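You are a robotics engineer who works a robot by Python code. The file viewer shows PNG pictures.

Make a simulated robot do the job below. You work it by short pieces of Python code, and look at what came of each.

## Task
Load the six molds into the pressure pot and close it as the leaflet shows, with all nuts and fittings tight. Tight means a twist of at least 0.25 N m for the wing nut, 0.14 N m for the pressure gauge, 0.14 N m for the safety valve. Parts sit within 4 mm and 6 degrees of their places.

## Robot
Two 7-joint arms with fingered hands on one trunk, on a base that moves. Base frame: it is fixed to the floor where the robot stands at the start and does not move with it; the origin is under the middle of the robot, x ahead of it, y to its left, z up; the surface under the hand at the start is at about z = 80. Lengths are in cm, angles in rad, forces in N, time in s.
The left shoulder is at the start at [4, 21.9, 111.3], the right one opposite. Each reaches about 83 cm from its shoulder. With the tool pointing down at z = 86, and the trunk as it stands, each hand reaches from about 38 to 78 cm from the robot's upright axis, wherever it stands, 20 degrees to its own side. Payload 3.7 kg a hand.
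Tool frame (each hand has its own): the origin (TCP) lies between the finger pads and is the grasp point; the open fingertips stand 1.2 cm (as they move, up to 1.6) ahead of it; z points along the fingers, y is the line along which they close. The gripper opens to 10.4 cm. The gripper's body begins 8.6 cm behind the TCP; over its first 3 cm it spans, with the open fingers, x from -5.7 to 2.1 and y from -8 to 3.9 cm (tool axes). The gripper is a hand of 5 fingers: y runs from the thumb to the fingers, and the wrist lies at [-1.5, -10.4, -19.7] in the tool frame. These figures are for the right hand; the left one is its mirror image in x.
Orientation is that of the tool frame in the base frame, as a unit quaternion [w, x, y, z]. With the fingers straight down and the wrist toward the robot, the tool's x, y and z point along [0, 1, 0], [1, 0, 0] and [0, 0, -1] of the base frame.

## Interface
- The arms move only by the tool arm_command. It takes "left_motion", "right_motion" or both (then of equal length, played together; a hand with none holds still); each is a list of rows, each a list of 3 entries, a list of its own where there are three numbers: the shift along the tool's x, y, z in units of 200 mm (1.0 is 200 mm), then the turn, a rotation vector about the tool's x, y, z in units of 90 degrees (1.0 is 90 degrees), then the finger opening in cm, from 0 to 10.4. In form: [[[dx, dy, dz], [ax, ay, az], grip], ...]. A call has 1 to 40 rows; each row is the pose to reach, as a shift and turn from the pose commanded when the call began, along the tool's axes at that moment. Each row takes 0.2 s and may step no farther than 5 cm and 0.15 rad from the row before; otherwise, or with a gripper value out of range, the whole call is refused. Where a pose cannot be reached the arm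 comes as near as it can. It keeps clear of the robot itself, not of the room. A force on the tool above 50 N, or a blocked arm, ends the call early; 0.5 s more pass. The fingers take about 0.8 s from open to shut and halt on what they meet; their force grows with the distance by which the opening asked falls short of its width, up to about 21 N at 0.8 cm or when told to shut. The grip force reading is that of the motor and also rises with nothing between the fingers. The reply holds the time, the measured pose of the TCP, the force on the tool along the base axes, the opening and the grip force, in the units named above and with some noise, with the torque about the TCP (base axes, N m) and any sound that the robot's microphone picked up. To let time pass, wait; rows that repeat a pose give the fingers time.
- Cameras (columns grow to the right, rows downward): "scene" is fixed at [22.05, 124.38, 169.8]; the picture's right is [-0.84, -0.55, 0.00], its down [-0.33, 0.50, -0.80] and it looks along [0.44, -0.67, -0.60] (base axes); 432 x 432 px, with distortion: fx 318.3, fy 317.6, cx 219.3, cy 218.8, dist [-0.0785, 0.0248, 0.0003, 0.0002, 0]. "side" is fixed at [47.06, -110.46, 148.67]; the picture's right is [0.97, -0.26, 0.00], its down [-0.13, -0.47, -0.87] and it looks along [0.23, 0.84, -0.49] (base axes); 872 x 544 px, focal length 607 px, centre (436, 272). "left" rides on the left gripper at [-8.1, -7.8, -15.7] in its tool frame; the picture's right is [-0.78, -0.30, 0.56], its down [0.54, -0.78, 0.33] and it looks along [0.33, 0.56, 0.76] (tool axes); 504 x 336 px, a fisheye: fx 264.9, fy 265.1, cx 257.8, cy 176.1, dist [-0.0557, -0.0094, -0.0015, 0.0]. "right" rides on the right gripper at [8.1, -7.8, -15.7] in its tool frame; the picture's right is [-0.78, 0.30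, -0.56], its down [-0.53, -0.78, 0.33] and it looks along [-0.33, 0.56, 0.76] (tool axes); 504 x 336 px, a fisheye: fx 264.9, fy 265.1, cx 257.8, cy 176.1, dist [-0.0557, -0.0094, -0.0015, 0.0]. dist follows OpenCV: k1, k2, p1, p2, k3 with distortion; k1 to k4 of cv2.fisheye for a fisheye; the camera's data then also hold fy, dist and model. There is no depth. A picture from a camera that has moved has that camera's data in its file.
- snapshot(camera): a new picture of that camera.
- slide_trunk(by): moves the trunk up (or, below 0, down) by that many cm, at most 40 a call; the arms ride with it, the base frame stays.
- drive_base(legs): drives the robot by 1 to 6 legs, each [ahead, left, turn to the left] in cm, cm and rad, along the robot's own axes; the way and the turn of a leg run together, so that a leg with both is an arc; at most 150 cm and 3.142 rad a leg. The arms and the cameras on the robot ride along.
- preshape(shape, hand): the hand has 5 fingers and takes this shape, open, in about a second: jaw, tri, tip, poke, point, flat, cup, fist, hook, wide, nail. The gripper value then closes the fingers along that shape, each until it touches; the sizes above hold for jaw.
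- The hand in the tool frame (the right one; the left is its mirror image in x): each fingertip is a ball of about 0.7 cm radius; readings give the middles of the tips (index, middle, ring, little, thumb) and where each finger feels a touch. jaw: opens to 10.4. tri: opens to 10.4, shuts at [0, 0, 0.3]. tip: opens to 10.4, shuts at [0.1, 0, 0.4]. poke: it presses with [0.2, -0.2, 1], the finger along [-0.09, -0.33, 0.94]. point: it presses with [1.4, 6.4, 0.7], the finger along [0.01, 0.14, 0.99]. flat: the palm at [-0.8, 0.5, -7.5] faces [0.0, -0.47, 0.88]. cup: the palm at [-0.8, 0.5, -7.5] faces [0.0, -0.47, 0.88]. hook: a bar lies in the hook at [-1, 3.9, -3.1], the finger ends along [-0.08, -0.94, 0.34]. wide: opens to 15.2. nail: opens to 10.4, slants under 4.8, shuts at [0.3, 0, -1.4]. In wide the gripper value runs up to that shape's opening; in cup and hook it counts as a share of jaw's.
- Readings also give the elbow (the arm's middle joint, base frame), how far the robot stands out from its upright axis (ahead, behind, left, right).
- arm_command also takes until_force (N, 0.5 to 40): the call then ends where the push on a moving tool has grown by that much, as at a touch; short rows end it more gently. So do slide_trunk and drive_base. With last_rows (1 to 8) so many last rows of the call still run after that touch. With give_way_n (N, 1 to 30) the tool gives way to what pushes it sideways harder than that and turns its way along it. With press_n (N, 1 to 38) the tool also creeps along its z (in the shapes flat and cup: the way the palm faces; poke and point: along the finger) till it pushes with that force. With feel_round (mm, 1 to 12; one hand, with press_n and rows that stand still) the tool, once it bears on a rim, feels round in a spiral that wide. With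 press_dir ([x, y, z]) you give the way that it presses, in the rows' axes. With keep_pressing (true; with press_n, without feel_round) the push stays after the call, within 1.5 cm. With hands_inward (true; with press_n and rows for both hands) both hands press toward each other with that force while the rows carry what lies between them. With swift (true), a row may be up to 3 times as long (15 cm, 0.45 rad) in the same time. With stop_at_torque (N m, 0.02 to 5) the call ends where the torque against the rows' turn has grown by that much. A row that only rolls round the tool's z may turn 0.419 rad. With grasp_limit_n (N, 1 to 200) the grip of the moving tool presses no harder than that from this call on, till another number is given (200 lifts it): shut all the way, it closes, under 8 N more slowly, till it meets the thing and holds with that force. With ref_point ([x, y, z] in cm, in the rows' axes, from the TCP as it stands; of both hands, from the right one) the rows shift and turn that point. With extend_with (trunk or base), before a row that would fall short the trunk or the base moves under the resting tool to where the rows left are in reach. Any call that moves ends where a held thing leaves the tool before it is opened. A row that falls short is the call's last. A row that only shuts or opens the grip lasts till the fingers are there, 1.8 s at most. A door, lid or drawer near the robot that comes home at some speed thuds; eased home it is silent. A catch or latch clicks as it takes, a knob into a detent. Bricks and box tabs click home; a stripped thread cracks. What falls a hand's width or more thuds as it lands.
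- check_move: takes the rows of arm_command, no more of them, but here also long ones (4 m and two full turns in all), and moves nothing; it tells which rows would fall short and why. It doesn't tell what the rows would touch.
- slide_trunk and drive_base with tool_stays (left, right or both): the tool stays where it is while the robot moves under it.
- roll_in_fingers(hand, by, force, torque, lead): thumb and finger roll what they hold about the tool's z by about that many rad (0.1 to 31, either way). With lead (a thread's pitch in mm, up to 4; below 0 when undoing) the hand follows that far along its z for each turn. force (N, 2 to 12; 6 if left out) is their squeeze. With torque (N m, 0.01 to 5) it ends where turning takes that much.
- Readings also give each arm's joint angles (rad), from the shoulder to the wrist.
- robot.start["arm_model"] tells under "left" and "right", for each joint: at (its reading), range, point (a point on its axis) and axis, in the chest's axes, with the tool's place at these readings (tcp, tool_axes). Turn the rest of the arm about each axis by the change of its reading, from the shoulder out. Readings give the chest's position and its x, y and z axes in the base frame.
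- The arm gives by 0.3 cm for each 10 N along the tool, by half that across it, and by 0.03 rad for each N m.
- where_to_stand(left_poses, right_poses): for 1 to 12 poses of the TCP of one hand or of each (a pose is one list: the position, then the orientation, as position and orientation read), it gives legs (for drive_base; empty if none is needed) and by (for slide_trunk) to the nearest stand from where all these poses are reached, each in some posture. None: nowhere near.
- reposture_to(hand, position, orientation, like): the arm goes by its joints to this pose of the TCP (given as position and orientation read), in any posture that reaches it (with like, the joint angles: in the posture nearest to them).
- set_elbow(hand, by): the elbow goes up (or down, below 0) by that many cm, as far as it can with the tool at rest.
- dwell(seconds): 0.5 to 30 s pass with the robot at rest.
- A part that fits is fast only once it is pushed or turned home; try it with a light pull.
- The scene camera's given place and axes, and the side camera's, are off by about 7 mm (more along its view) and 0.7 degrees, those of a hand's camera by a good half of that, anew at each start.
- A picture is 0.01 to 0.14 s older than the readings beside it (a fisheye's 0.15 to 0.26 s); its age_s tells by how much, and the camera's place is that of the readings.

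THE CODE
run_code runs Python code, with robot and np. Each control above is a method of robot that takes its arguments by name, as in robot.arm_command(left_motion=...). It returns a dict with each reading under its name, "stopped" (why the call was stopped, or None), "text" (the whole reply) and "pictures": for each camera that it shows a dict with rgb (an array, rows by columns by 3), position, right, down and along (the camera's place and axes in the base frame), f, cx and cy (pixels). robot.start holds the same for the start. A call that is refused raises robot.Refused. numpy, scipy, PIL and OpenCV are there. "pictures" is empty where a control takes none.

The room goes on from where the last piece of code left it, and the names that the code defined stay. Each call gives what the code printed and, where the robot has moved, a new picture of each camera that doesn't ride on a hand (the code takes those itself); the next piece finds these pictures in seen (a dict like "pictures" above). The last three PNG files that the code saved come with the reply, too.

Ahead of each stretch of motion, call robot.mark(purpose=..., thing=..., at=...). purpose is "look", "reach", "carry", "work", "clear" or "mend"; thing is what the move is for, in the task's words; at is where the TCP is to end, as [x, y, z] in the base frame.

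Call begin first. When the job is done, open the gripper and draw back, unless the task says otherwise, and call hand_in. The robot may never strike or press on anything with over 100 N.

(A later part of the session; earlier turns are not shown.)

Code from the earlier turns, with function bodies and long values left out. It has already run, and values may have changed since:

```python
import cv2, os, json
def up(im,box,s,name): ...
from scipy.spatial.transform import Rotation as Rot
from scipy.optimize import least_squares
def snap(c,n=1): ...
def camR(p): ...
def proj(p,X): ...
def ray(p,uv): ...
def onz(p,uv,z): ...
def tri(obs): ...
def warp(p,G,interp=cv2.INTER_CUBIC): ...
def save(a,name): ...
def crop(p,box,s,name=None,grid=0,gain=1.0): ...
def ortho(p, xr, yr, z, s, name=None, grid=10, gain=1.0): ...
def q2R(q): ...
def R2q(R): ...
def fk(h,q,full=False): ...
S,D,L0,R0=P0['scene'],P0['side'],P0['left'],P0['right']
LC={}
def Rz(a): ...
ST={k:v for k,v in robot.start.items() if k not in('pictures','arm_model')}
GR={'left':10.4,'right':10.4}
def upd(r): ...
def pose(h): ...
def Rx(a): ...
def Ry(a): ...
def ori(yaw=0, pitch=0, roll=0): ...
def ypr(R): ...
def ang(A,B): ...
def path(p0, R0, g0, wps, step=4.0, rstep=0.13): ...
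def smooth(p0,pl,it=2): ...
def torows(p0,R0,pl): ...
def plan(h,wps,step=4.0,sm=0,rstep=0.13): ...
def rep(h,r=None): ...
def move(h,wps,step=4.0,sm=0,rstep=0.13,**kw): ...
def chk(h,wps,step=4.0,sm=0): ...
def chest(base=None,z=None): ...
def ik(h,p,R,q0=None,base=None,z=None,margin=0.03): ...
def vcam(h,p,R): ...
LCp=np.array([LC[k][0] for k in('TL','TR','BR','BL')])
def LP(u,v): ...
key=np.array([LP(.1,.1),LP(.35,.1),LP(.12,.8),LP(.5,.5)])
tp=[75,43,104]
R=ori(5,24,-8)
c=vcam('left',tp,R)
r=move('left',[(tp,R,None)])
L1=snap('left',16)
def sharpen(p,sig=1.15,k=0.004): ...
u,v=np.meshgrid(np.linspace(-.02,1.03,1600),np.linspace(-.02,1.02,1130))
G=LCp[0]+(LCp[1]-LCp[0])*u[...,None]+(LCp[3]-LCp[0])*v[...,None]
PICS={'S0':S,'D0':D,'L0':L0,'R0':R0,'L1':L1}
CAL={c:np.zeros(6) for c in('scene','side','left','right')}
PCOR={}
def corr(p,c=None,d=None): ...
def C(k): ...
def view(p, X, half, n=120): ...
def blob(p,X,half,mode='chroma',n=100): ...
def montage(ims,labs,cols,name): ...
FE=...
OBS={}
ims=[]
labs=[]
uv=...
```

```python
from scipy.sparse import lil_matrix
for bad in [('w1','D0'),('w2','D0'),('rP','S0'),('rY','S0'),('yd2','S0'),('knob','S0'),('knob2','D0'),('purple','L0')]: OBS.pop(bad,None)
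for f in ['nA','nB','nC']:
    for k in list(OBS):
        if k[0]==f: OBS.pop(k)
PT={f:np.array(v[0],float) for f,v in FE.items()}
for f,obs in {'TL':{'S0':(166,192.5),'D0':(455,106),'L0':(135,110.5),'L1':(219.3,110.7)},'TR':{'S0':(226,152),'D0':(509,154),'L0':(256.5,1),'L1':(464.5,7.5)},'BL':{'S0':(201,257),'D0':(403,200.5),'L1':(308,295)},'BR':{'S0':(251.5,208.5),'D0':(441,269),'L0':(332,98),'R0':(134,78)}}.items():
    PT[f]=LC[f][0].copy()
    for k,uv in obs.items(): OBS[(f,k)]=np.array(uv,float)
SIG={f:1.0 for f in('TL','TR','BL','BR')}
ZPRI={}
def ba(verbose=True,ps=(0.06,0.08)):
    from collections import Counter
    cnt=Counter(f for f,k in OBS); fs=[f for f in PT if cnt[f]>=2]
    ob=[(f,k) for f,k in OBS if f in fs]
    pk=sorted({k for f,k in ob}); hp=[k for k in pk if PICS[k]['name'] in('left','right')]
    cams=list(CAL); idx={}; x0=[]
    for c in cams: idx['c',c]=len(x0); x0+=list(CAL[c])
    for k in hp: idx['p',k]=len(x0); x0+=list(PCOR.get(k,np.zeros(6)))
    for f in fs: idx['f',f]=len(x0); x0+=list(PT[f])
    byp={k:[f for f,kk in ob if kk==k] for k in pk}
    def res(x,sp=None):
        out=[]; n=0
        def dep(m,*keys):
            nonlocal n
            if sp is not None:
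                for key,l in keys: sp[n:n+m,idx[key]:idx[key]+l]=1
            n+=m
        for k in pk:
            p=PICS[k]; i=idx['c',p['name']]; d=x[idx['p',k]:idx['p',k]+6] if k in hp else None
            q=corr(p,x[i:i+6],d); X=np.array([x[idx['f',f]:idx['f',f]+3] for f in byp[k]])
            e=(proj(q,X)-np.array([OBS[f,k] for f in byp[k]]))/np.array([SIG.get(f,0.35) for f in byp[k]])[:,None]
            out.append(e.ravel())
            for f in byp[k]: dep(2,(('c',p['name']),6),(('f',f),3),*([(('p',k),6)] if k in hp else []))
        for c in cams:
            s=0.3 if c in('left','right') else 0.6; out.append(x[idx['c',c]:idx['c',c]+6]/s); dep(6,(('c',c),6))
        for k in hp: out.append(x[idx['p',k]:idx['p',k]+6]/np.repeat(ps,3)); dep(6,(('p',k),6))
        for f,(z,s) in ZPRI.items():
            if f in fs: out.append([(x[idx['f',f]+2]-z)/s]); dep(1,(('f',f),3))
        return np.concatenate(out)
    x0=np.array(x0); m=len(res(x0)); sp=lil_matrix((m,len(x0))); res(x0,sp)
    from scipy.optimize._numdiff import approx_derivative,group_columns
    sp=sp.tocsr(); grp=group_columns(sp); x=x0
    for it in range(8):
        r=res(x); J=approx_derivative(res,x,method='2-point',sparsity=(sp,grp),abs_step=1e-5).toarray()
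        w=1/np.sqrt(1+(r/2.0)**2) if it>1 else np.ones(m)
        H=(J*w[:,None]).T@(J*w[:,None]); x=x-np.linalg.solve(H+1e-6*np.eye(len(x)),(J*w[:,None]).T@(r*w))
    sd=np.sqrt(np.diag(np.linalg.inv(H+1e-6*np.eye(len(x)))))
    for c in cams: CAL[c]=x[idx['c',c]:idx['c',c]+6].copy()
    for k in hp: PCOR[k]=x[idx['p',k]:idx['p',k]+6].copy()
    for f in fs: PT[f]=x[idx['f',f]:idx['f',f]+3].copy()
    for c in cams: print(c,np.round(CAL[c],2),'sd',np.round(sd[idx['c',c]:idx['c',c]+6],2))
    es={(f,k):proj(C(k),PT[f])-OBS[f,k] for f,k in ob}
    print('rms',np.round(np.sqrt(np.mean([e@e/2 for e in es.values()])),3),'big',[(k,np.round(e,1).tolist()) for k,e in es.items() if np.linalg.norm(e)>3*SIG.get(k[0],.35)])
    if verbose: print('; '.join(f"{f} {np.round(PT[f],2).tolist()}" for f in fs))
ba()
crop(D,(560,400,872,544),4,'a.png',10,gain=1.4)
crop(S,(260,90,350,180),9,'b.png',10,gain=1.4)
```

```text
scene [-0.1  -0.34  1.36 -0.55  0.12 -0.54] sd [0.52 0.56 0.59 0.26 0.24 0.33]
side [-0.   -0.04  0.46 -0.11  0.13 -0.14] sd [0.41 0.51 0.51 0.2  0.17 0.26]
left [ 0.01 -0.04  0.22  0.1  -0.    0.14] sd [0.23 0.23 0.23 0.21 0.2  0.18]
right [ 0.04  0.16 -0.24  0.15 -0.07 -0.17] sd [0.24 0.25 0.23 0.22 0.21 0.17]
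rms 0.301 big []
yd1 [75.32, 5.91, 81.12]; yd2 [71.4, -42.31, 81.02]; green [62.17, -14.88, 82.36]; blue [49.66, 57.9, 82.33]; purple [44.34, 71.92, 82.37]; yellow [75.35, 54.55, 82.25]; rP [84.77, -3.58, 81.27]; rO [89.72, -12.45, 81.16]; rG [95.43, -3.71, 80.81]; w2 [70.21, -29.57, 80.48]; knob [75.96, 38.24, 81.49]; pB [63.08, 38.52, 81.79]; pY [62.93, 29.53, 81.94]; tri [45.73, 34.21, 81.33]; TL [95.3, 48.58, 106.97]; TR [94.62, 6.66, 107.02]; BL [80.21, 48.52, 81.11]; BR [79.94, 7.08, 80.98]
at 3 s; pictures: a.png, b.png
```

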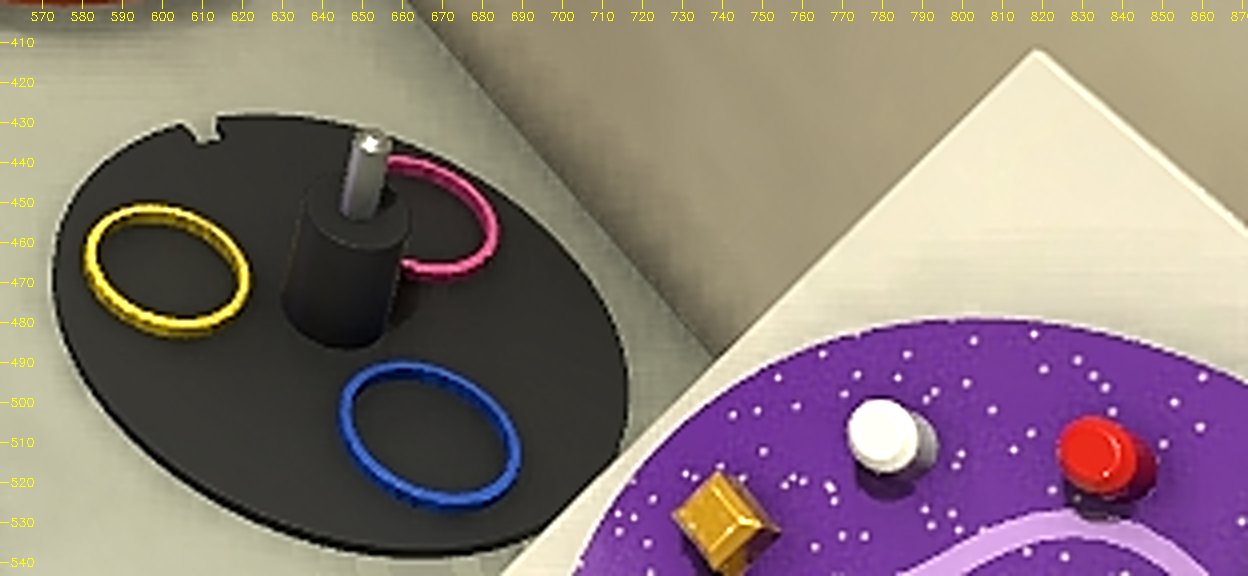

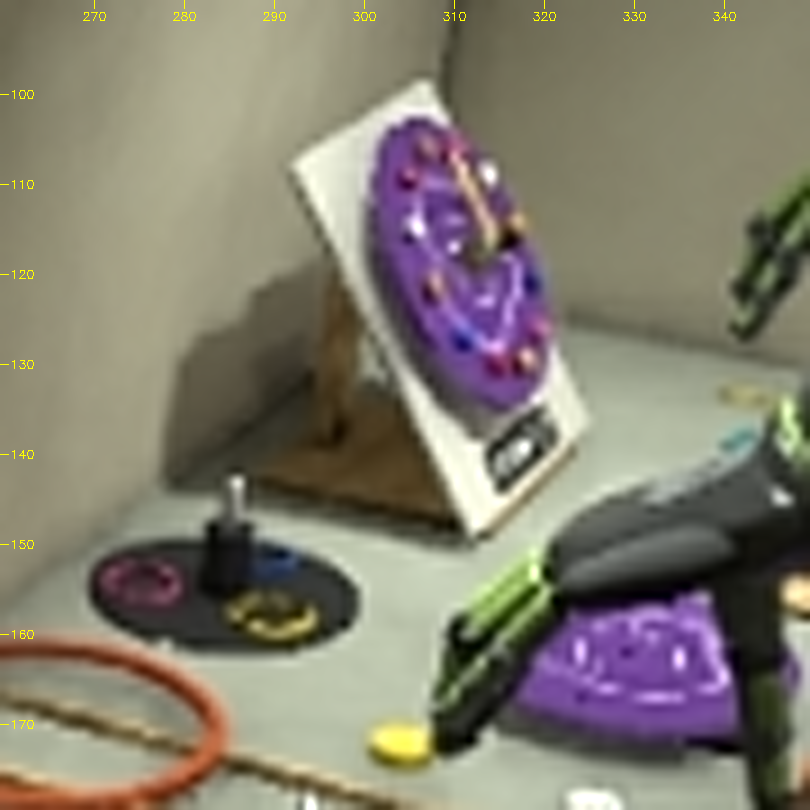

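```python
Sc,Dc=C('S0'),C('D0')
print('disp TL',tri([(Dc,(819,412)),(Sc,(292,107.5))]),'BL',onz(Sc,(312,149.5),80.4))
print('pin top',tri([(Dc,(652.5,435.5)),(Sc,(285.7,143))]))
print('post top',tri([(Dc,(649.2,452)),(Sc,(285.2,148.3))]))
print('post base',onz(Dc,(644,476),80.8), 'post dia',np.linalg.norm(onz(Dc,(636.5,450),85.5)-onz(Dc,(662,454),85.5)))
print('notch',onz(Dc,(609.5,432),80.8))
def scan(h,p,base,z=None,pitch=0,yaws=range(-120,136,15)):
    out=[]
    for y in yaws:
        best=None
        seeds=[[1.3,.7,-.95,1.2,1.2,-1.2,.3],[1.,.5,-.6,1.2,.8,-1.4,1.],[1.2,1.2,-1.2,1.3,1.6,-1.2,0]] if h=='left' else [[1.3,.7,-.95,1.2,-1.6,1.3,-1.5],[1.,.5,-.6,1.2,-1.2,1.4,-2.2],[1.2,1.2,-1.2,1.3,-2,1.2,-1.]]
        for s in seeds:
            q,e,el,wr=ik(h,p,ori(y,pitch),s,base,z)
            if best is None or e<best[1]-0.02: best=(q,e,el,wr)
            if e<0.05: break
        out.append(f"{y}:{'ok' if best[1]<0.1 else round(best[1],1)}")
    print(h,p,base,' '.join(out))
for b in [(15,-35,0),(20,-35,0),(24,-35,0),(20,-45,0),(24,-45,0),(22,-25,-20)]: scan('right',[91,-59.5,84],b)
for b in [(0,0,0),(10,0,0),(15,0,0),(20,0,0),(10,-10,0),(5,15,0)]: scan('right',[57,6,85],b)
for b in [(0,0,0),(5,15,0),(10,0,0)]: scan('right',[57,6,102],b)
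```

```text
disp TL (array([ 95.72750473, -75.78272785, 106.73043995]), [array([ 0.5, -0.5]), array([0.1, 0.1])]) BL [ 79.03676663 -78.36575348  80.4       ]
pin top (array([ 91.03003734, -59.15709949,  89.08065214]), [array([ 0.5, -0.4]), array([0.1, 0.1])])
post top (array([ 91.07761569, -59.00516348,  85.66761018]), [array([-0.8,  0.6]), array([-0.1, -0.2])])
post base [ 91.41452413 -58.81205204  80.8       ] post dia 3.3806197087042844
notch [ 91.04026998 -49.70355196  80.8       ]
right [91, -59.5, 84] (15, -35, 0) -120:12.6 -105:10.6 -90:8.4 -75:6.3 -60:4.3 -45:2.7 -30:1.5 -15:0.9 0:1.3 15:4.4 30:8.7 45:8.2 60:9.2 75:9.2 90:11.3 105:13.3 120:15.1 135:16.4
right [91, -59.5, 84] (20, -35, 0) -120:8.6 -105:6.6 -90:4.4 -75:2.2 -60:0.2 -45:ok -30:ok -15:ok 0:ok 15:1.3 30:6.0 45:6.8 60:6.9 75:5.3 90:7.4 105:9.4 120:11.1 135:12.5
right [91, -59.5, 84] (24, -35, 0) -120:5.5 -105:3.4 -90:1.2 -75:ok -60:ok -45:ok -30:ok -15:ok 0:ok 15:ok 30:4.1 45:7.0 60:6.2 75:2.1 90:4.3 105:6.2 120:8.0 135:9.3
right [91, -59.5, 84] (20, -45, 0) -120:10.0 -105:8.0 -90:5.9 -75:3.7 -60:1.6 -45:ok -30:ok -15:ok 0:ok 15:ok 30:3.5 45:7.1 60:7.1 75:4.3 90:6.5 105:8.6 120:10.5 135:12.0
right [91, -59.5, 84] (24, -45, 0) -120:6.9 -105:5.0 -90:2.8 -75:0.7 -60:ok -45:ok -30:ok -15:ok 0:ok 15:ok 30:1.3 45:6.2 60:6.7 75:1.1 90:3.3 105:5.4 120:7.3 135:8.8
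right [91, -59.5, 84] (22, -25, -20) -120:13.0 -105:10.9 -90:8.7 -75:6.7 -60:4.9 -45:3.5 -30:2.6 -15:2.4 0:4.0 15:7.6 30:12.0 45:9.9 60:9.6 75:11.7 90:13.8 105:15.7 120:17.2 135:18.4
right [57, 6, 85] (0, 0, 0) -120:6.7 -105:5.5 -90:3.9 -75:2.0 -60:ok -45:ok -30:ok -15:ok 0:ok 15:ok 30:ok 45:ok 60:2.7 75:ok 90:ok 105:ok 120:1.7 135:3.6
right [57, 6, 85] (10, 0, 0) -120:1.4 -105:0.6 -90:ok -75:ok -60:ok -45:ok -30:ok -15:ok 0:ok 15:ok 30:ok 45:ok 60:ok 75:ok 90:ok 105:ok 120:ok 135:ok
right [57, 6, 85] (15, 0, 0) -120:ok -105:ok -90:ok -75:ok -60:ok -45:ok -30:ok -15:ok 0:ok 15:ok 30:ok 45:ok 60:ok 75:ok 90:ok 105:ok 120:ok 135:ok
right [57, 6, 85] (20, 0, 0) -120:ok -105:ok -90:ok -75:ok -60:ok -45:ok -30:ok -15:ok 0:ok 15:ok 30:ok 45:ok 60:ok 75:ok 90:ok 105:ok 120:ok 135:ok
right [57, 6, 85] (10, -10, 0) -120:8.0 -105:7.6 -90:6.6 -75:5.3 -60:3.7 -45:1.8 -30:ok -15:ok 0:ok 15:ok 30:ok 45:ok 60:ok 75:ok 90:ok 105:ok 120:ok 135:0.2
right [57, 6, 85] (5, 15, 0) -120:ok -105:ok -90:ok -75:ok -60:ok -45:ok -30:ok -15:ok 0:ok 15:ok 30:ok 45:ok 60:3.0 75:ok 90:ok 105:ok 120:ok 135:ok
right [57, 6, 102] (0, 0, 0) -120:7.9 -105:6.4 -90:4.5 -75:2.4 -60:0.3 -45:ok -30:ok -15:ok 0:ok 15:ok 30:ok 45:ok 60:3.8 75:ok 90:ok 105:ok 120:2.1 135:4.1
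right [57, 6, 102] (5, 15, 0) -120:ok -105:ok -90:ok -75:ok -60:ok -45:ok -30:ok -15:ok 0:ok 15:ok 30:ok 45:ok 60:4.7 75:ok 90:ok 105:ok 120:ok 135:ok
right [57, 6, 102] (10, 0, 0) -120:3.1 -105:2.0 -90:0.5 -75:ok -60:ok -45:ok -30:ok -15:ok 0:ok 15:ok 30:ok 45:ok 60:ok 75:ok 90:ok 105:ok 120:ok 135:ok
at 3 s; pictures: none, as the robot has not moved
```

```python
def resamp(p0,R0,g0,pl,n):
    if len(pl)==n: return pl
    A=[(p0,R0,g0)]+pl; out=[]
    for i in range(1,n+1):
        s=i*len(pl)/n; j=min(int(s),len(pl)-1); t=s-j; a,b=A[j],A[j+1]
        out.append((a[0]+(b[0]-a[0])*t,a[1]@Rot.from_rotvec(Rot.from_matrix(a[1].T@b[1]).as_rotvec()*t).as_matrix(),a[2]+(b[2]-a[2])*t))
    return out
def plan2(wl,wr,step=4.0,sm=0):
    pls={}
    for h,w in(('left',wl),('right',wr)):
        p0,R0=pose(h); pl=path(p0,R0,GR[h],w,step); pls[h]=smooth(p0,pl,sm) if sm else pl
    n=max(len(v) for v in pls.values())
    return {h+'_motion':torows(*pose(h),resamp(*pose(h),GR[h],pls[h],n)) for h in pls}
def move2(wl,wr,step=4.0,sm=0,**kw):
    m=plan2(wl,wr,step,sm); r=upd(robot.arm_command(**m,**kw))
    for h in('left','right'): GR[h]=m[h+'_motion'][-1][2]
    rep('left'); rep('right',r); return r
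def base(): return np.array(ST['robot x, y, heading'],float)
def drive(x,y,hd=0,**kw):
    b=base(); d=Rz(-np.degrees(b[2]))@np.array([x-b[0],y-b[1],0]); dh=np.radians(hd)-b[2]
    if abs(dh)<0.02: dh=0.0
    r=upd(robot.drive_base(legs=[[float(d[0]),float(d[1]),float(dh)]],**kw)); print('base',ST['robot x, y, heading'],'chest',ST['chest position']); rep('left'); rep('right',r); return r
def shape(h,s):
    r=upd(robot.preshape(shape=s,hand=h)); GR[h]=15.2 if s=='wide' else 10.4; print(s,ST[h+'_grip_width'],ST[h+'_fingertips']); return r
def shot(h,k,n=6):
    PICS[k]=snap(h,n); PICS[k]['st']=dict(ST); return PICS[k]
wl=[([46,40,108],ori(0,0),None)]; wr=[([66,-19,101],ori(3,0),7.0)]
print(robot.check_move(**plan2(wl,wr))['text'])
robot.mark(purpose='reach',thing='lower (black) tray',at=[89,-59,101])
shape('right','tri')
move2(wl,wr)
print(ST['right_fingertips'])
shot('left','L2'); shot('right','R1'); shot('side','D1',4)
crop(PICS['L2'],(0,0,504,336),2,'a.png',20); crop(PICS['R1'],(0,0,504,336),2,'b.png',20)
```

```text
every row is in reach
left fingertips at the last pose, as now bent (base frame): [[51.6, 39.3, 107.8], [51.7, 41.0, 107.7], [51.8, 42.7, 108.1], [51.5, 44.2, 110.0], [39.9, 39.8, 107.8]]
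right fingertips at the last pose, as now bent (base frame): [[71.8, -18.1, 101.0], [71.9, -19.8, 100.9], [72.0, -21.5, 101.3], [71.9, -23.0, 103.2], [60.1, -19.4, 101.0]]
tri 10.21 [[0.79, 5.88, 0.33], [-0.86, 5.99, 0.41], [-2.52, -0.81, -4.91], [-3.63, -0.9, -5.57], [0.06, -5.81, 0.22]]
left p [ 46.14  39.76 108.08] ypr [-0.    0.24 -0.08] F [1.1, -0.4, -0.1] T [-0.01, -0.03, 0.02] w 10.39 gf 0.0 q [1.5, 1.33, -0.93, 1.84, 1.4, -1.55, 0.46]
right p [ 66.05 -18.82 101.02] ypr [3.08 0.25 0.24] F [-0.2, 0.7, -0.2] T [0.01, -0.03, 0.0] w 7.26 gf 0.1 q [1.6, 0.55, -1.29, 1.23, -2.02, 1.32, -2.53]
   stopped: None {"left joints allow a turn about the tool's z of": [1.745, -2.269], "right joints allow a turn about the tool's z of": [1.396, -0.349]}
[[0.77, 4.2, 0.33], [-0.87, 4.18, 0.36], [-2.48, -0.7, -5.48], [-3.6, -0.82, -6.19], [0.03, -4.25, 0.28]]
at 7 s; pictures: scene, side, a.png, b.png
```

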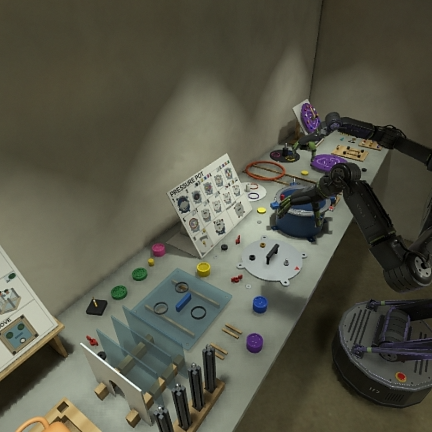

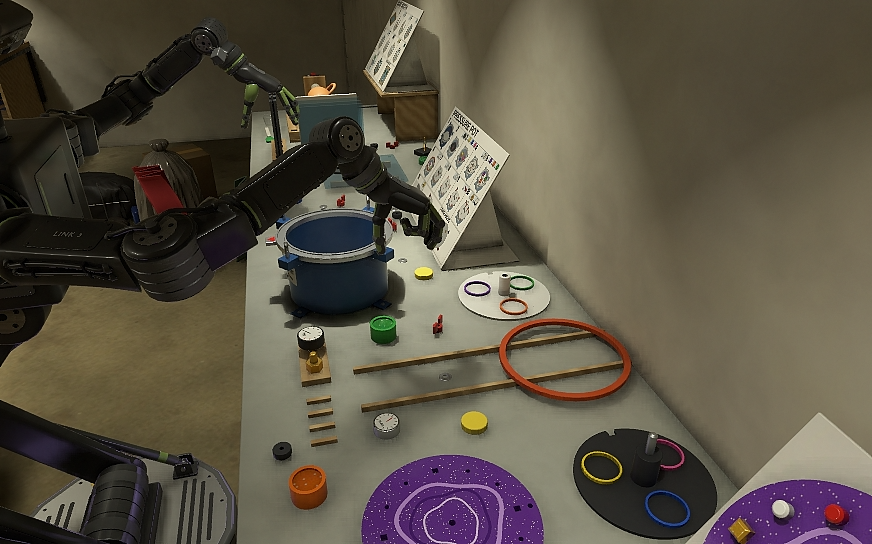

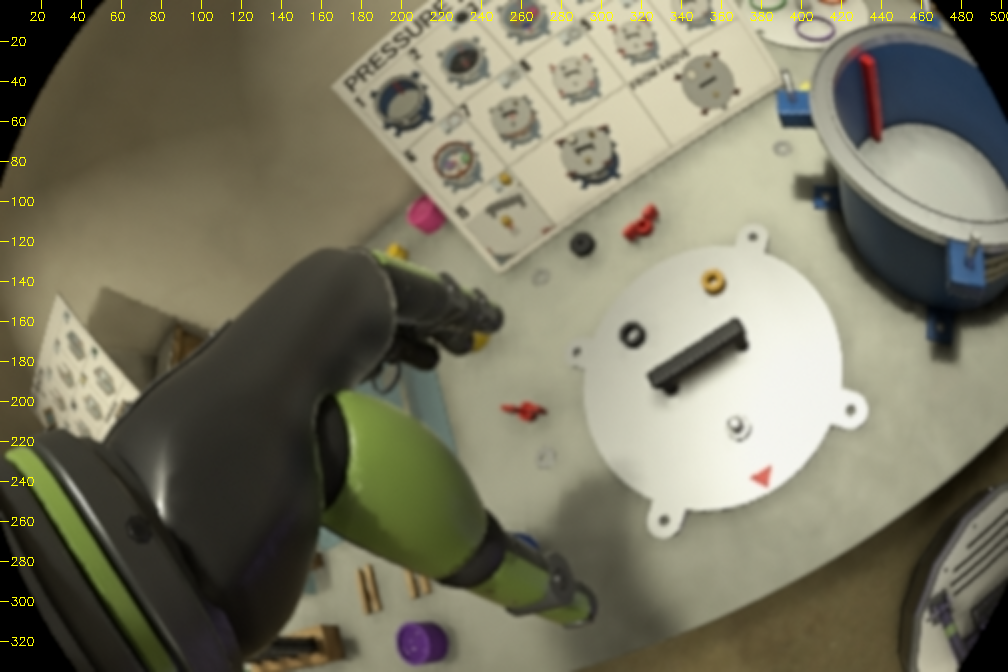

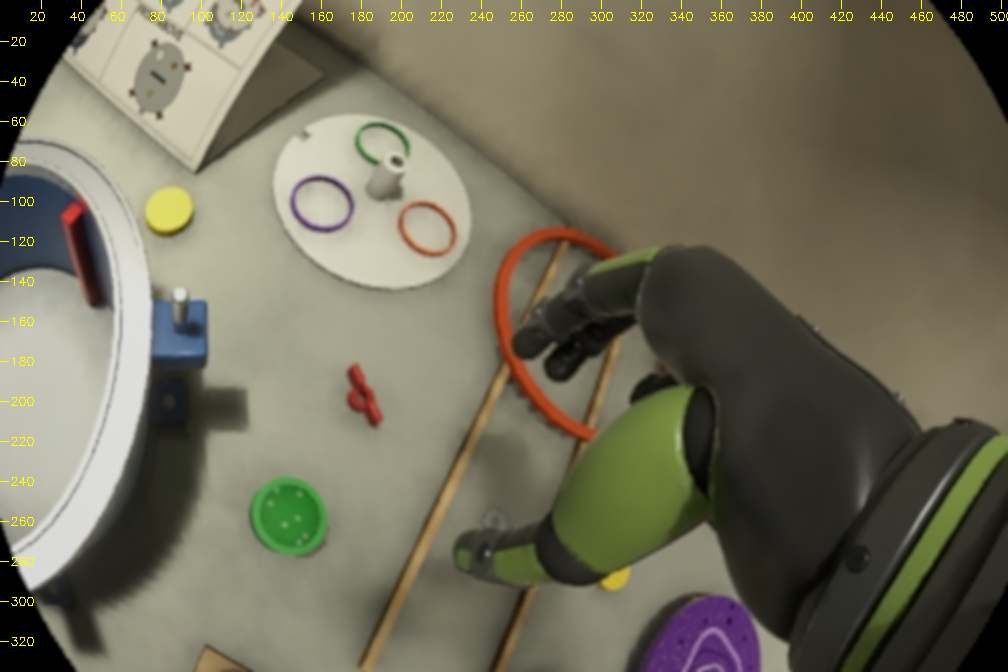

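```python
robot.mark(purpose='reach',thing='lower (black) tray',at=[89,-59,101])
r=drive(23,-40)
print(r['text'][-400:])
shot('left','L3'); shot('right','R2'); shot('side','D2',4)
crop(PICS['L3'],(0,0,504,336),2,'a.png',20); crop(PICS['R2'],(0,0,504,336),2,'b.png',20)
```

```text
base [22.83, -40.29, 0.014] chest [22.86, -40.12, 111.29]
left p [6.8180e+01 4.0000e-02 1.0796e+02] ypr [ 0.65  0.32 -0.16] F [0.3, 0.4, -0.3] T [-0.04, 0.0, 0.05] w 10.39 gf 0.1 q [1.5, 1.33, -0.93, 1.84, 1.4, -1.56, 0.46]
right p [ 88.74 -58.46 101.32] ypr [3.57 0.49 0.15] F [0.8, 1.1, 0.5] T [0.03, 0.06, -0.04] w 7.26 gf 0.0 q [1.6, 0.55, -1.29, 1.23, -2.02, 1.32, -2.53]
, -0.82, -6.19], [0.03, -4.25, 0.28]]
right_joint angles: [1.6, 0.552, -1.286, 1.23, -2.018, 1.318, -2.529]
right_elbow: [54.98, -77.25, 112.71]
trunk travel left (down, up): [-35.1, 12.0]
robot x, y, heading: [22.83, -40.29, 0.014]
stands out: [73.0, 37.3, 59.5, 44.1]
chest position: [22.86, -40.12, 111.29]
chest axes: [[0.9999, 0.0103, -0.0013], [-0.0103, 0.9999, -0.0022], [0.0013, 0.0022, 1.0]]
at 10 s; pictures: scene, side, a.png, b.png
```

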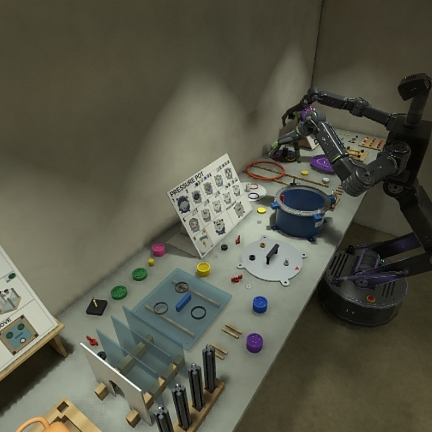

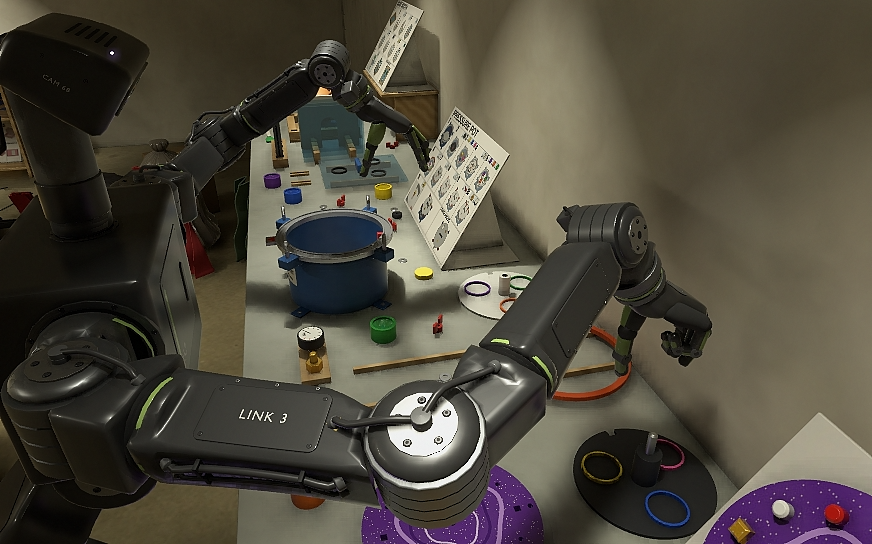

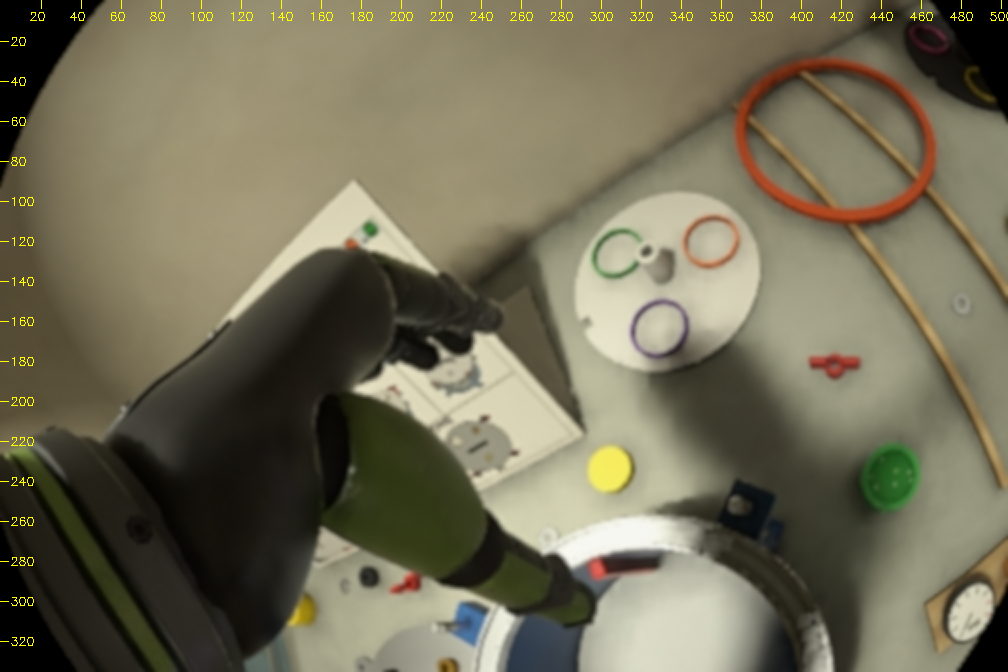

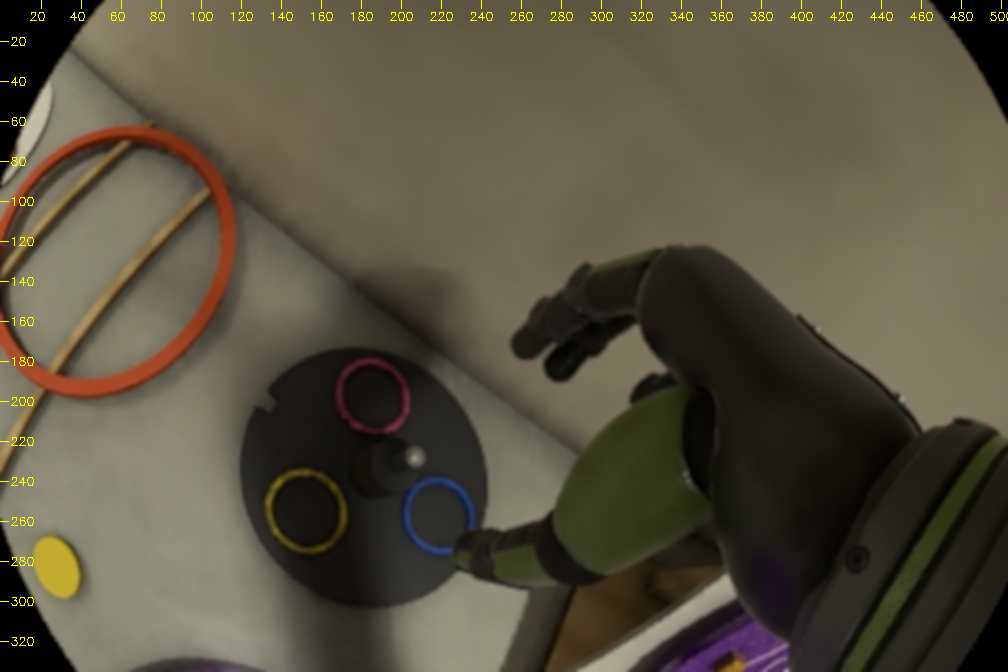

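```python
from scipy.ndimage import gaussian_filter1d
def sigf(a,kind):
    a=np.maximum(a,1); l=a.mean(-1)
    if kind=='lum': return l
    if kind=='dark': return -l
    if kind=='red': return a[...,0]-0.5*(a[...,1]+a[...,2])
    if kind=='green': return a[...,1]-0.5*(a[...,0]+a[...,2])
    if kind=='blue': return a[...,2]-0.5*(a[...,0]+a[...,1])
    if kind=='yellow': return 0.5*(a[...,0]+a[...,1])-a[...,2]
    if kind=='purple': return 0.5*(a[...,0]+a[...,2])-a[...,1]
def circ(p,X,r,kind='lum',mode='in',w=0.8,arc=(0,360),fixr=False,n=90,show=None,N=150,thr=0.3):
    # mode 'in': signal is higher inside; 'out': higher outside; 'ridge'
    c=np.array(X[:2],float); z=X[2]; arcs=[arc] if np.isscalar(arc[0]) else arc
    th=np.radians(np.concatenate([np.linspace(a,b,max(4,int(n*(b-a)/360)),endpoint=False) for a,b in arcs])); U=np.stack([np.cos(th),np.sin(th)],-1)
    for ww in (w,w*0.7,w*0.6):
        t=np.linspace(-ww,ww,61); G=np.concatenate([c+U[:,None,:]*(r+t)[None,:,None],np.full((len(th),61,1),z)],-1)
        uv=proj(p,G); H,W=p['rgb'].shape[:2]
        a=warp(p,G); ok=(uv[...,0].min(1)>1)&(uv[...,0].max(1)<W-2)&(uv[...,1].min(1)>1)&(uv[...,1].max(1)<H-2)&(a.max(-1).min(1)>4)
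        s=gaussian_filter1d(sigf(a,kind),2,axis=1,mode='nearest')
        if mode=='ridge': g=s-np.maximum(s[:,:1],s[:,-1:])
        else: g=np.gradient(s,axis=1)*(-1 if mode=='in' else 1)
        j=g.argmax(1); pk=g.max(1); ok&=(j>2)&(j<58)&(pk>0)
        if ok.sum()<5: return None
        ok&=pk>thr*np.percentile(pk[ok],80)
        wt=np.maximum(g-0.6*pk[:,None],0)*(np.abs(np.arange(61)[None]-j[:,None])<16); tt=(wt*t).sum(1)/np.maximum(wt.sum(1),1e-9)
        E=(c+U*(r+tt)[:,None])[ok]
        f=(lambda v:np.linalg.norm(E-v[:2],axis=1)-r) if fixr else (lambda v:np.linalg.norm(E-v[:2],axis=1)-v[2])
        s_=least_squares(f,np.r_[c,r],loss='soft_l1',f_scale=0.05); s_=least_squares(f,s_.x,loss='cauchy',f_scale=0.04)
        c=s_.x[:2]; r=r if fixr else s_.x[2]; e=f(s_.x)
    hf=show or r*1.3+0.3; xs=np.linspace(hf,-hf,N)
    G=np.stack(list(np.meshgrid(c[0]+xs,c[1]+xs,indexing='ij'))+[np.full((N,N),z)],-1)
    im=np.ascontiguousarray(np.clip(warp(p,G),0,255).astype(np.uint8))
    for q,ee in zip(E,e):
        i,j=((hf-(q-c))/(2*hf)*(N-1)+.5).astype(int)
        if 0<=i<N and 0<=j<N: im[i,j]=(0,255,255) if abs(ee)<0.1 else (255,0,255)
    X=np.r_[c,z]
    return dict(X=X,r=r,e=np.median(np.abs(e)),n=int((np.abs(e)<0.1).sum()),im=im,uv=proj(p,X),E=E)
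CF={}
def addc(specs,name='a.png',cols=9):
    ims=[];labs=[]
    for f,X,r,kind,mode,ks,*o in specs:
        o=o[0] if o else {}
        if X is not None: PT[f]=np.array(X,float)
        rs=[]
        for k in ks.split():
            d=circ(C(k),PT[f],r,kind,mode,**o)
            if d is None: rs.append(k+':none'); continue
            OBS[f,k]=d['uv']; CF[f,k]=d; ims.append(d['im']); labs.append(f+' '+k); rs.append(f"{k}:{d['X'][0]:.2f},{d['X'][1]:.2f} r{d['r']:.2f} n{d['n']}")
        print(f,'z%.2f'%PT[f][2],' | '.join(rs))
    if name: montage(ims,labs,cols,name)
addc([('rP',[85,-3.5,81.1],2.8,'purple','ridge','D0 R0 L0 R1 L3'),('rO',[90.2,-12.3,81.1],2.8,'red','ridge','D0 R0 L0 R1 L3'),('rG',[95.4,-3.6,81.1],2.8,'green','ridge','D0 R0 L0 R1 L3'),
('rY',[86.2,-55.9,81.1],2.8,'yellow','ridge','D0 R2'),('rK',[96.5,-55.9,81.1],2.8,'red','ridge','D0 R2'),('rB',[91.2,-64.5,81.1],2.8,'blue','ridge','D0 R2'),
('wt',[90.3,-6.4,80.7],9.9,'lum','in','D0 R0 L0 R1 L3'),('bt',[91.3,-58.8,80.7],9.9,'dark','in','D0 R2')])
```

```text
rP z81.10 D0:84.91,-3.37 r2.64 n46 | R0:84.99,-3.65 r2.65 n90 | L0:85.01,-3.71 r2.63 n90 | R1:84.90,-3.60 r2.69 n90 | L3:84.93,-3.45 r2.69 n85
rO z81.10 D0:89.81,-12.17 r2.66 n77 | R0:89.92,-12.45 r2.64 n90 | L0:89.99,-12.54 r2.62 n90 | R1:89.83,-12.45 r2.68 n90 | L3:89.93,-12.27 r2.69 n90
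rG z81.10 D0:95.00,-3.47 r2.66 n41 | R0:95.13,-3.79 r2.67 n74 | L0:95.17,-3.88 r2.63 n90 | R1:95.07,-3.74 r2.69 n73 | L3:95.14,-3.56 r2.68 n80
rY z81.10 D0:86.31,-55.75 r2.70 n56 | R2:86.01,-55.80 r2.71 n90
rK z81.10 D0:96.35,-55.96 r2.65 n53 | R2:96.20,-55.95 r2.72 n90
rB z81.10 D0:91.18,-64.60 r2.68 n90 | R2:90.96,-64.68 r2.70 n79
wt z80.70 D0:89.87,-6.46 r9.79 n65 | R0:90.10,-6.64 r9.80 n72 | L0:90.12,-6.74 r9.80 n69 | R1:89.95,-6.61 r9.86 n83 | L3:90.02,-6.43 r9.85 n78
bt z80.70 D0:91.15,-58.90 r9.79 n52 | R2:91.01,-58.79 r9.83 n77
at 10 s; pictures: a.png
```

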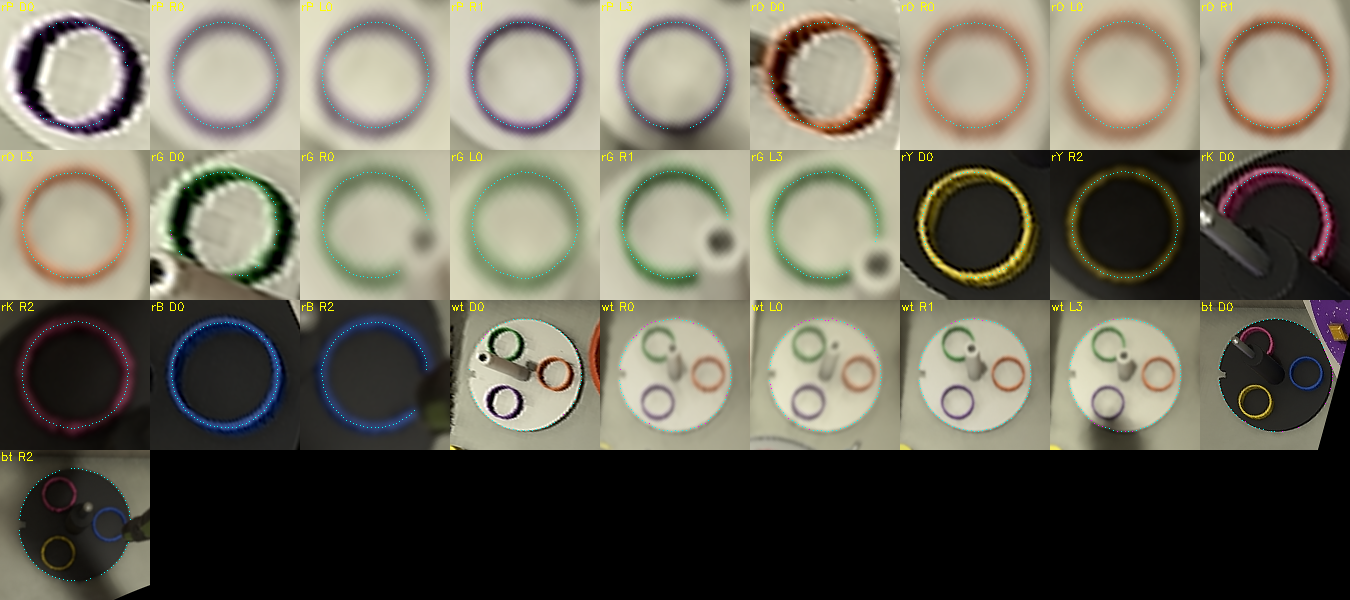

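```python
def addb(specs,name='b.png'):
    ims=[];labs=[]
    for f,X,hf,md,ks in specs:
        if X is not None: PT[f]=np.array(X,float)
        for k in ks.split():
            uv,im=blob(C(k),PT[f],hf,md); OBS[f,k]=uv; ims.append(im); labs.append(f+' '+k)
    if name: montage(ims,labs,12,name)
addb([('yd1',None,3.6,'chroma','R1 L3'),('yd2',None,3.6,'chroma','R2'),('green',None,4.6,'chroma','R1 L3'),('purple',None,4.6,'chroma','L2'),
('knob',None,3,'dark','L2 L3'),('pB',None,2.6,'dark','L2'),('pY',None,2.6,'chroma','L2'),('tri',None,2.2,'chroma','L2'),
('h1',[64.7,24.5,80.8],1.0,'dark','L2 L0 S0'),('h2',[45.7,24.5,80.8],1.0,'dark','L2 L0 S0'),('h3',[45.7,43.5,80.8],1.0,'dark','L2 S0'),('h4',[64.7,43.5,80.8],1.0,'dark','L2 S0')])
ba()
```

```text
scene [-0.1  -0.45  1.7  -0.6   0.07 -0.69] sd [0.48 0.53 0.52 0.23 0.2  0.27]
side [-0.48 -0.3   0.71 -0.07 -0.08 -0.01] sd [0.31 0.36 0.34 0.15 0.12 0.2 ]
left [ 0.03 -0.18  0.26  0.07 -0.1   0.02] sd [0.2  0.21 0.2  0.15 0.17 0.12]
right [ 0.09  0.08 -0.13  0.14 -0.04 -0.21] sd [0.21 0.22 0.2  0.15 0.15 0.14]
rms 0.48 big [(('h2', 'L2'), [0.1, -4.5]), (('h2', 'S0'), [2.5, 1.2]), (('h3', 'S0'), [2.7, 0.1])]
yd1 [75.3, 5.9, 81.31]; yd2 [71.34, -42.16, 81.23]; green [62.14, -14.9, 82.58]; blue [49.83, 57.71, 82.41]; purple [44.57, 71.61, 82.34]; yellow [75.44, 54.3, 82.38]; rP [84.74, -3.71, 81.52]; rO [89.61, -12.45, 81.53]; rG [94.77, -3.86, 81.56]; w2 [70.1, -29.45, 80.78]; knob [76.07, 38.26, 81.52]; pB [63.15, 38.33, 81.96]; pY [63.0, 29.35, 82.15]; tri [45.9, 34.1, 81.43]; rY [86.07, -55.74, 81.55]; TL [95.24, 48.38, 107.09]; TR [94.5, 6.61, 107.13]; BL [80.29, 48.46, 81.26]; BR [79.9, 6.98, 81.2]; rK [96.15, -55.9, 81.49]; rB [90.96, -64.52, 81.52]; wt [89.75, -6.68, 81.11]; bt [91.05, -58.73, 80.96]; h1 [64.95, 23.65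, 81.47]; h2 [45.49, 24.14, 80.39]; h3 [45.47, 42.88, 79.75]; h4 [65.21, 43.94, 81.29]
at 10 s; pictures: b.png
```

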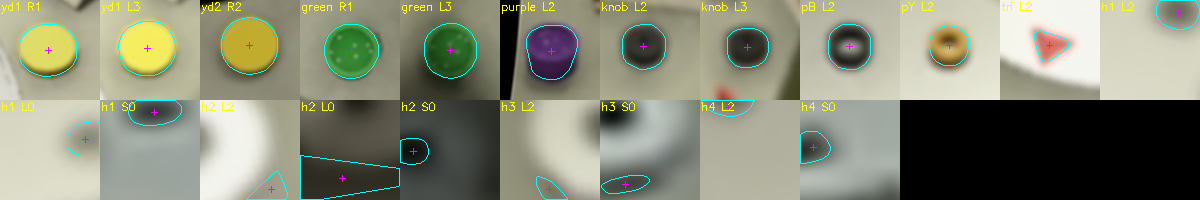

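```python
for k in list(OBS):
    if k[0] in('h1','h2','h3','h4'): OBS.pop(k)
addb([('h1',[65.3,24.0,81.3],1.3,'dark','L2 L0'),('h2',[46.2,24.6,81.3],1.3,'dark','L2'),('h3',[46.3,43.7,81.3],1.3,'dark','L2 S0'),('h4',[65.3,43.5,81.3],1.3,'dark','L2 S0')],None)
for k in list(OBS):
    if k[0] in('h1','h2','h3','h4'): OBS.pop(k)
ba(False)
Dc=C('D0')
ax=PT['bt'][:2]
def zon(p,uv,ax):
    d=ray(p,uv); o=np.array(p['position']); t=(np.array(ax[:2])-o[:2])@d[:2]/(d[:2]@d[:2]); X=o+d*t; return X
print(PT['bt'],'post top',zon(Dc,(649.2,452),ax),'pin top',zon(Dc,(652.5,435.5),ax), zon(C('R2'),(207,228),ax))
tp=[ax[0],ax[1],92.5]
chk('right',[(tp,ori(8),6.5),([ax[0],ax[1],84.6],None,None)])
robot.mark(purpose='reach',thing='lower (black) tray',at=[ax[0],ax[1],84.7])
move('right',[(tp,ori(8),6.5)],step=3)
shot('right','R3'); shot('side','D3',4)
crop(PICS['R3'],(0,0,504,336),2,'a.png',20,gain=1.6)
```

```text
scene [-0.05 -0.43  2.14 -0.6   0.09 -0.61] sd [0.49 0.53 0.54 0.24 0.2  0.28]
side [-0.44 -0.3   0.71 -0.07 -0.06 -0.05] sd [0.3  0.36 0.34 0.15 0.12 0.2 ]
left [ 0.04 -0.17  0.27  0.06 -0.1   0.  ] sd [0.2  0.21 0.2  0.15 0.17 0.12]
right [ 0.09  0.08 -0.12  0.14 -0.04 -0.22] sd [0.21 0.22 0.2  0.15 0.15 0.14]
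rms 0.201 big []
[ 91.05284542 -58.72538001  80.94022252] post top [ 91.10481709 -58.77063224  85.91855975] pin top [ 91.0484637  -58.72157333  88.96183844] [ 91.04259483 -58.73945925  88.98687199]
5 rows: every row is in reach
right fingertips at the last pose, as now bent (base frame): [[95.2, -57.3, 84.0], [95.4, -59.0, 84.0], [90.8, -61.3, 89.9], [90.8, -62.4, 90.6], [86.9, -59.3, 84.1]]
right p [ 91.07 -58.76  92.54] ypr [ 8.27 -0.24  0.1 ] F [0.0, 0.5, 0.2] T [0.04, -0.02, 0.01] w 6.58 gf 0.2 q [1.47, 0.52, -1.32, 1.12, -2.02, 1.13, -2.66]
   stopped: None {"right joints allow a turn about the tool's z of": [1.396, -0.175]}
at 11 s; pictures: scene, side, a.png
```

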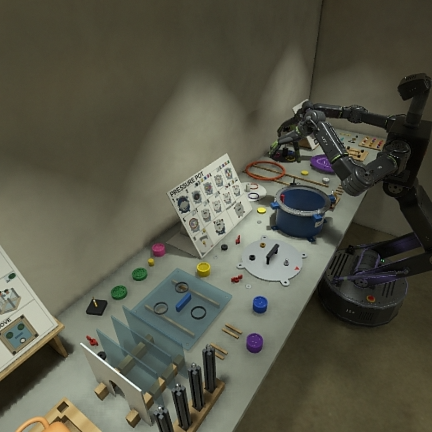

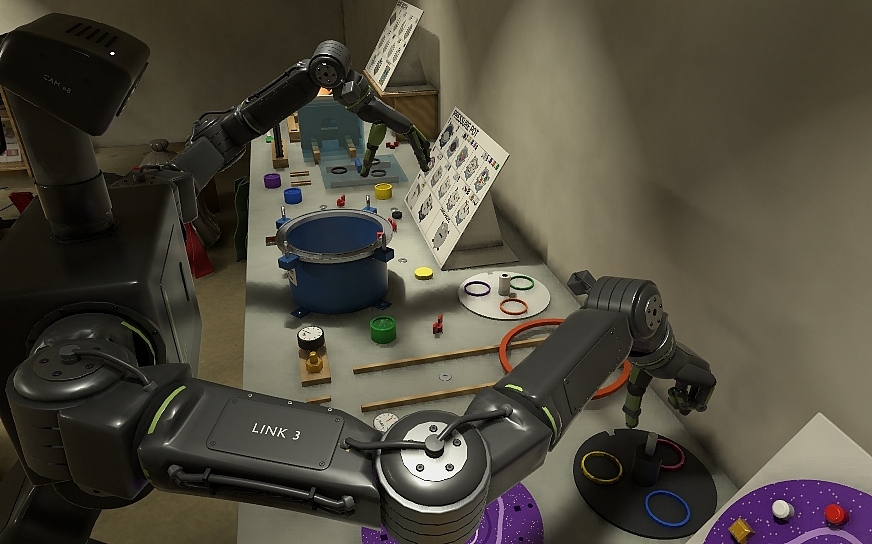

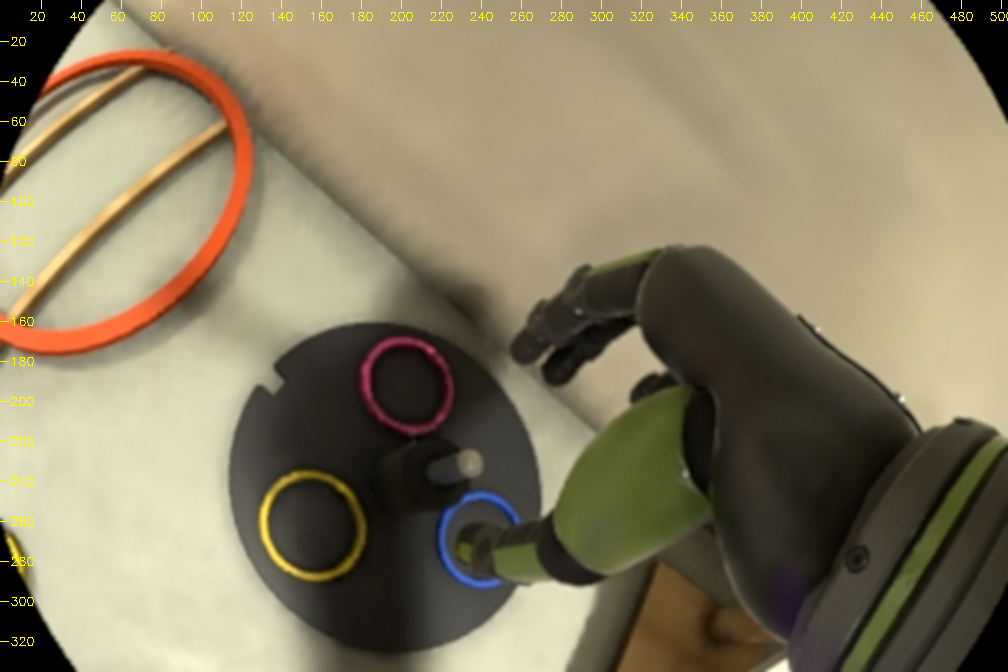

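```python
addc([('rY',None,2.68,'yellow','ridge','R3'),('rK',None,2.68,'red','ridge','R3'),('rB',None,2.68,'blue','ridge','R3'),('bt',None,9.8,'dark','in','R3')],None)
ba(False); print(PT['bt'],PT['rY'],PT['rK'],PT['rB'])
ax=PT['bt'][:2]
move('right',[([ax[0],ax[1],84.7],ori(8),5.2)],step=2.5)
shot('right','R4',4)
r=move('right',[(None,None,2.2)])
print(ST['right_fingertips'])
shot('right','R5',4)
save(np.hstack([crop(PICS[k],(100,130,340,336),3,None,20,gain=1.8) for k in('R4','R5')]),'a.png')
```

```text
rY z81.53 R3:86.12,-56.03 r2.66 n90
rK z81.46 R3:96.13,-56.10 r2.66 n90
rB z81.49 R3:91.05,-64.73 r2.66 n68
bt z80.94 R3:91.09,-58.97 r9.68 n67
scene [-0.06 -0.47  2.14 -0.58  0.11 -0.61] sd [0.49 0.53 0.54 0.24 0.2  0.28]
side [-0.33 -0.3   0.53 -0.05 -0.05 -0.08] sd [0.3  0.36 0.34 0.15 0.12 0.19]
left [ 0.06 -0.2   0.31  0.03 -0.1   0.01] sd [0.2  0.21 0.2  0.15 0.17 0.12]
right [ 0.07  0.01 -0.11  0.2  -0.12 -0.21] sd [0.21 0.22 0.2  0.14 0.15 0.13]
rms 0.205 big []
[ 91.1385677  -58.86553603  80.90536976] [ 86.15195345 -55.89598133  81.52749111] [ 96.23727874 -56.01891756  81.39483518] [ 91.06676175 -64.65393239  81.44761821]
right p [ 90.81 -58.71  84.45] ypr [7.7  0.01 0.16] F [0.3, -1.1, -0.5] T [-0.01, 0.03, 0.0] w 4.99 gf 0.1 q [1.34, 0.52, -1.36, 1.1, -2.1, 0.98, -2.61]
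   stopped: None {"right joints allow a turn about the tool's z of": [1.396, -0.175]}
right p [ 90.8  -58.73  84.41] ypr [7.7  0.01 0.16] F [0.4, -0.4, 0.3] T [0.01, -0.03, 0.04] w 2.93 gf 20.8 q [1.34, 0.52, -1.36, 1.1, -2.1, 0.98, -2.61]
   stopped: None {'left_mean force': [0.01, -0.01, -0.08], 'right_mean force': [0.02, 0.02, 0.17], 'right_touch': [[0.63, 1.69, 0.3], [-0.72, 1.84, 0.28], None, None, [0.1, -1.58, 0.31]], "right joints allow a turn about the tool's z of": [1.396, -0.175]}
[[0.96, 2.1, 0.33], [-0.94, 2.28, 0.35], [-2.44, -0.69, -6.05], [-3.59, -0.69, -6.59], [-0.02, -2.1, 0.36]]
at 14 s; pictures: scene, side, a.png
```

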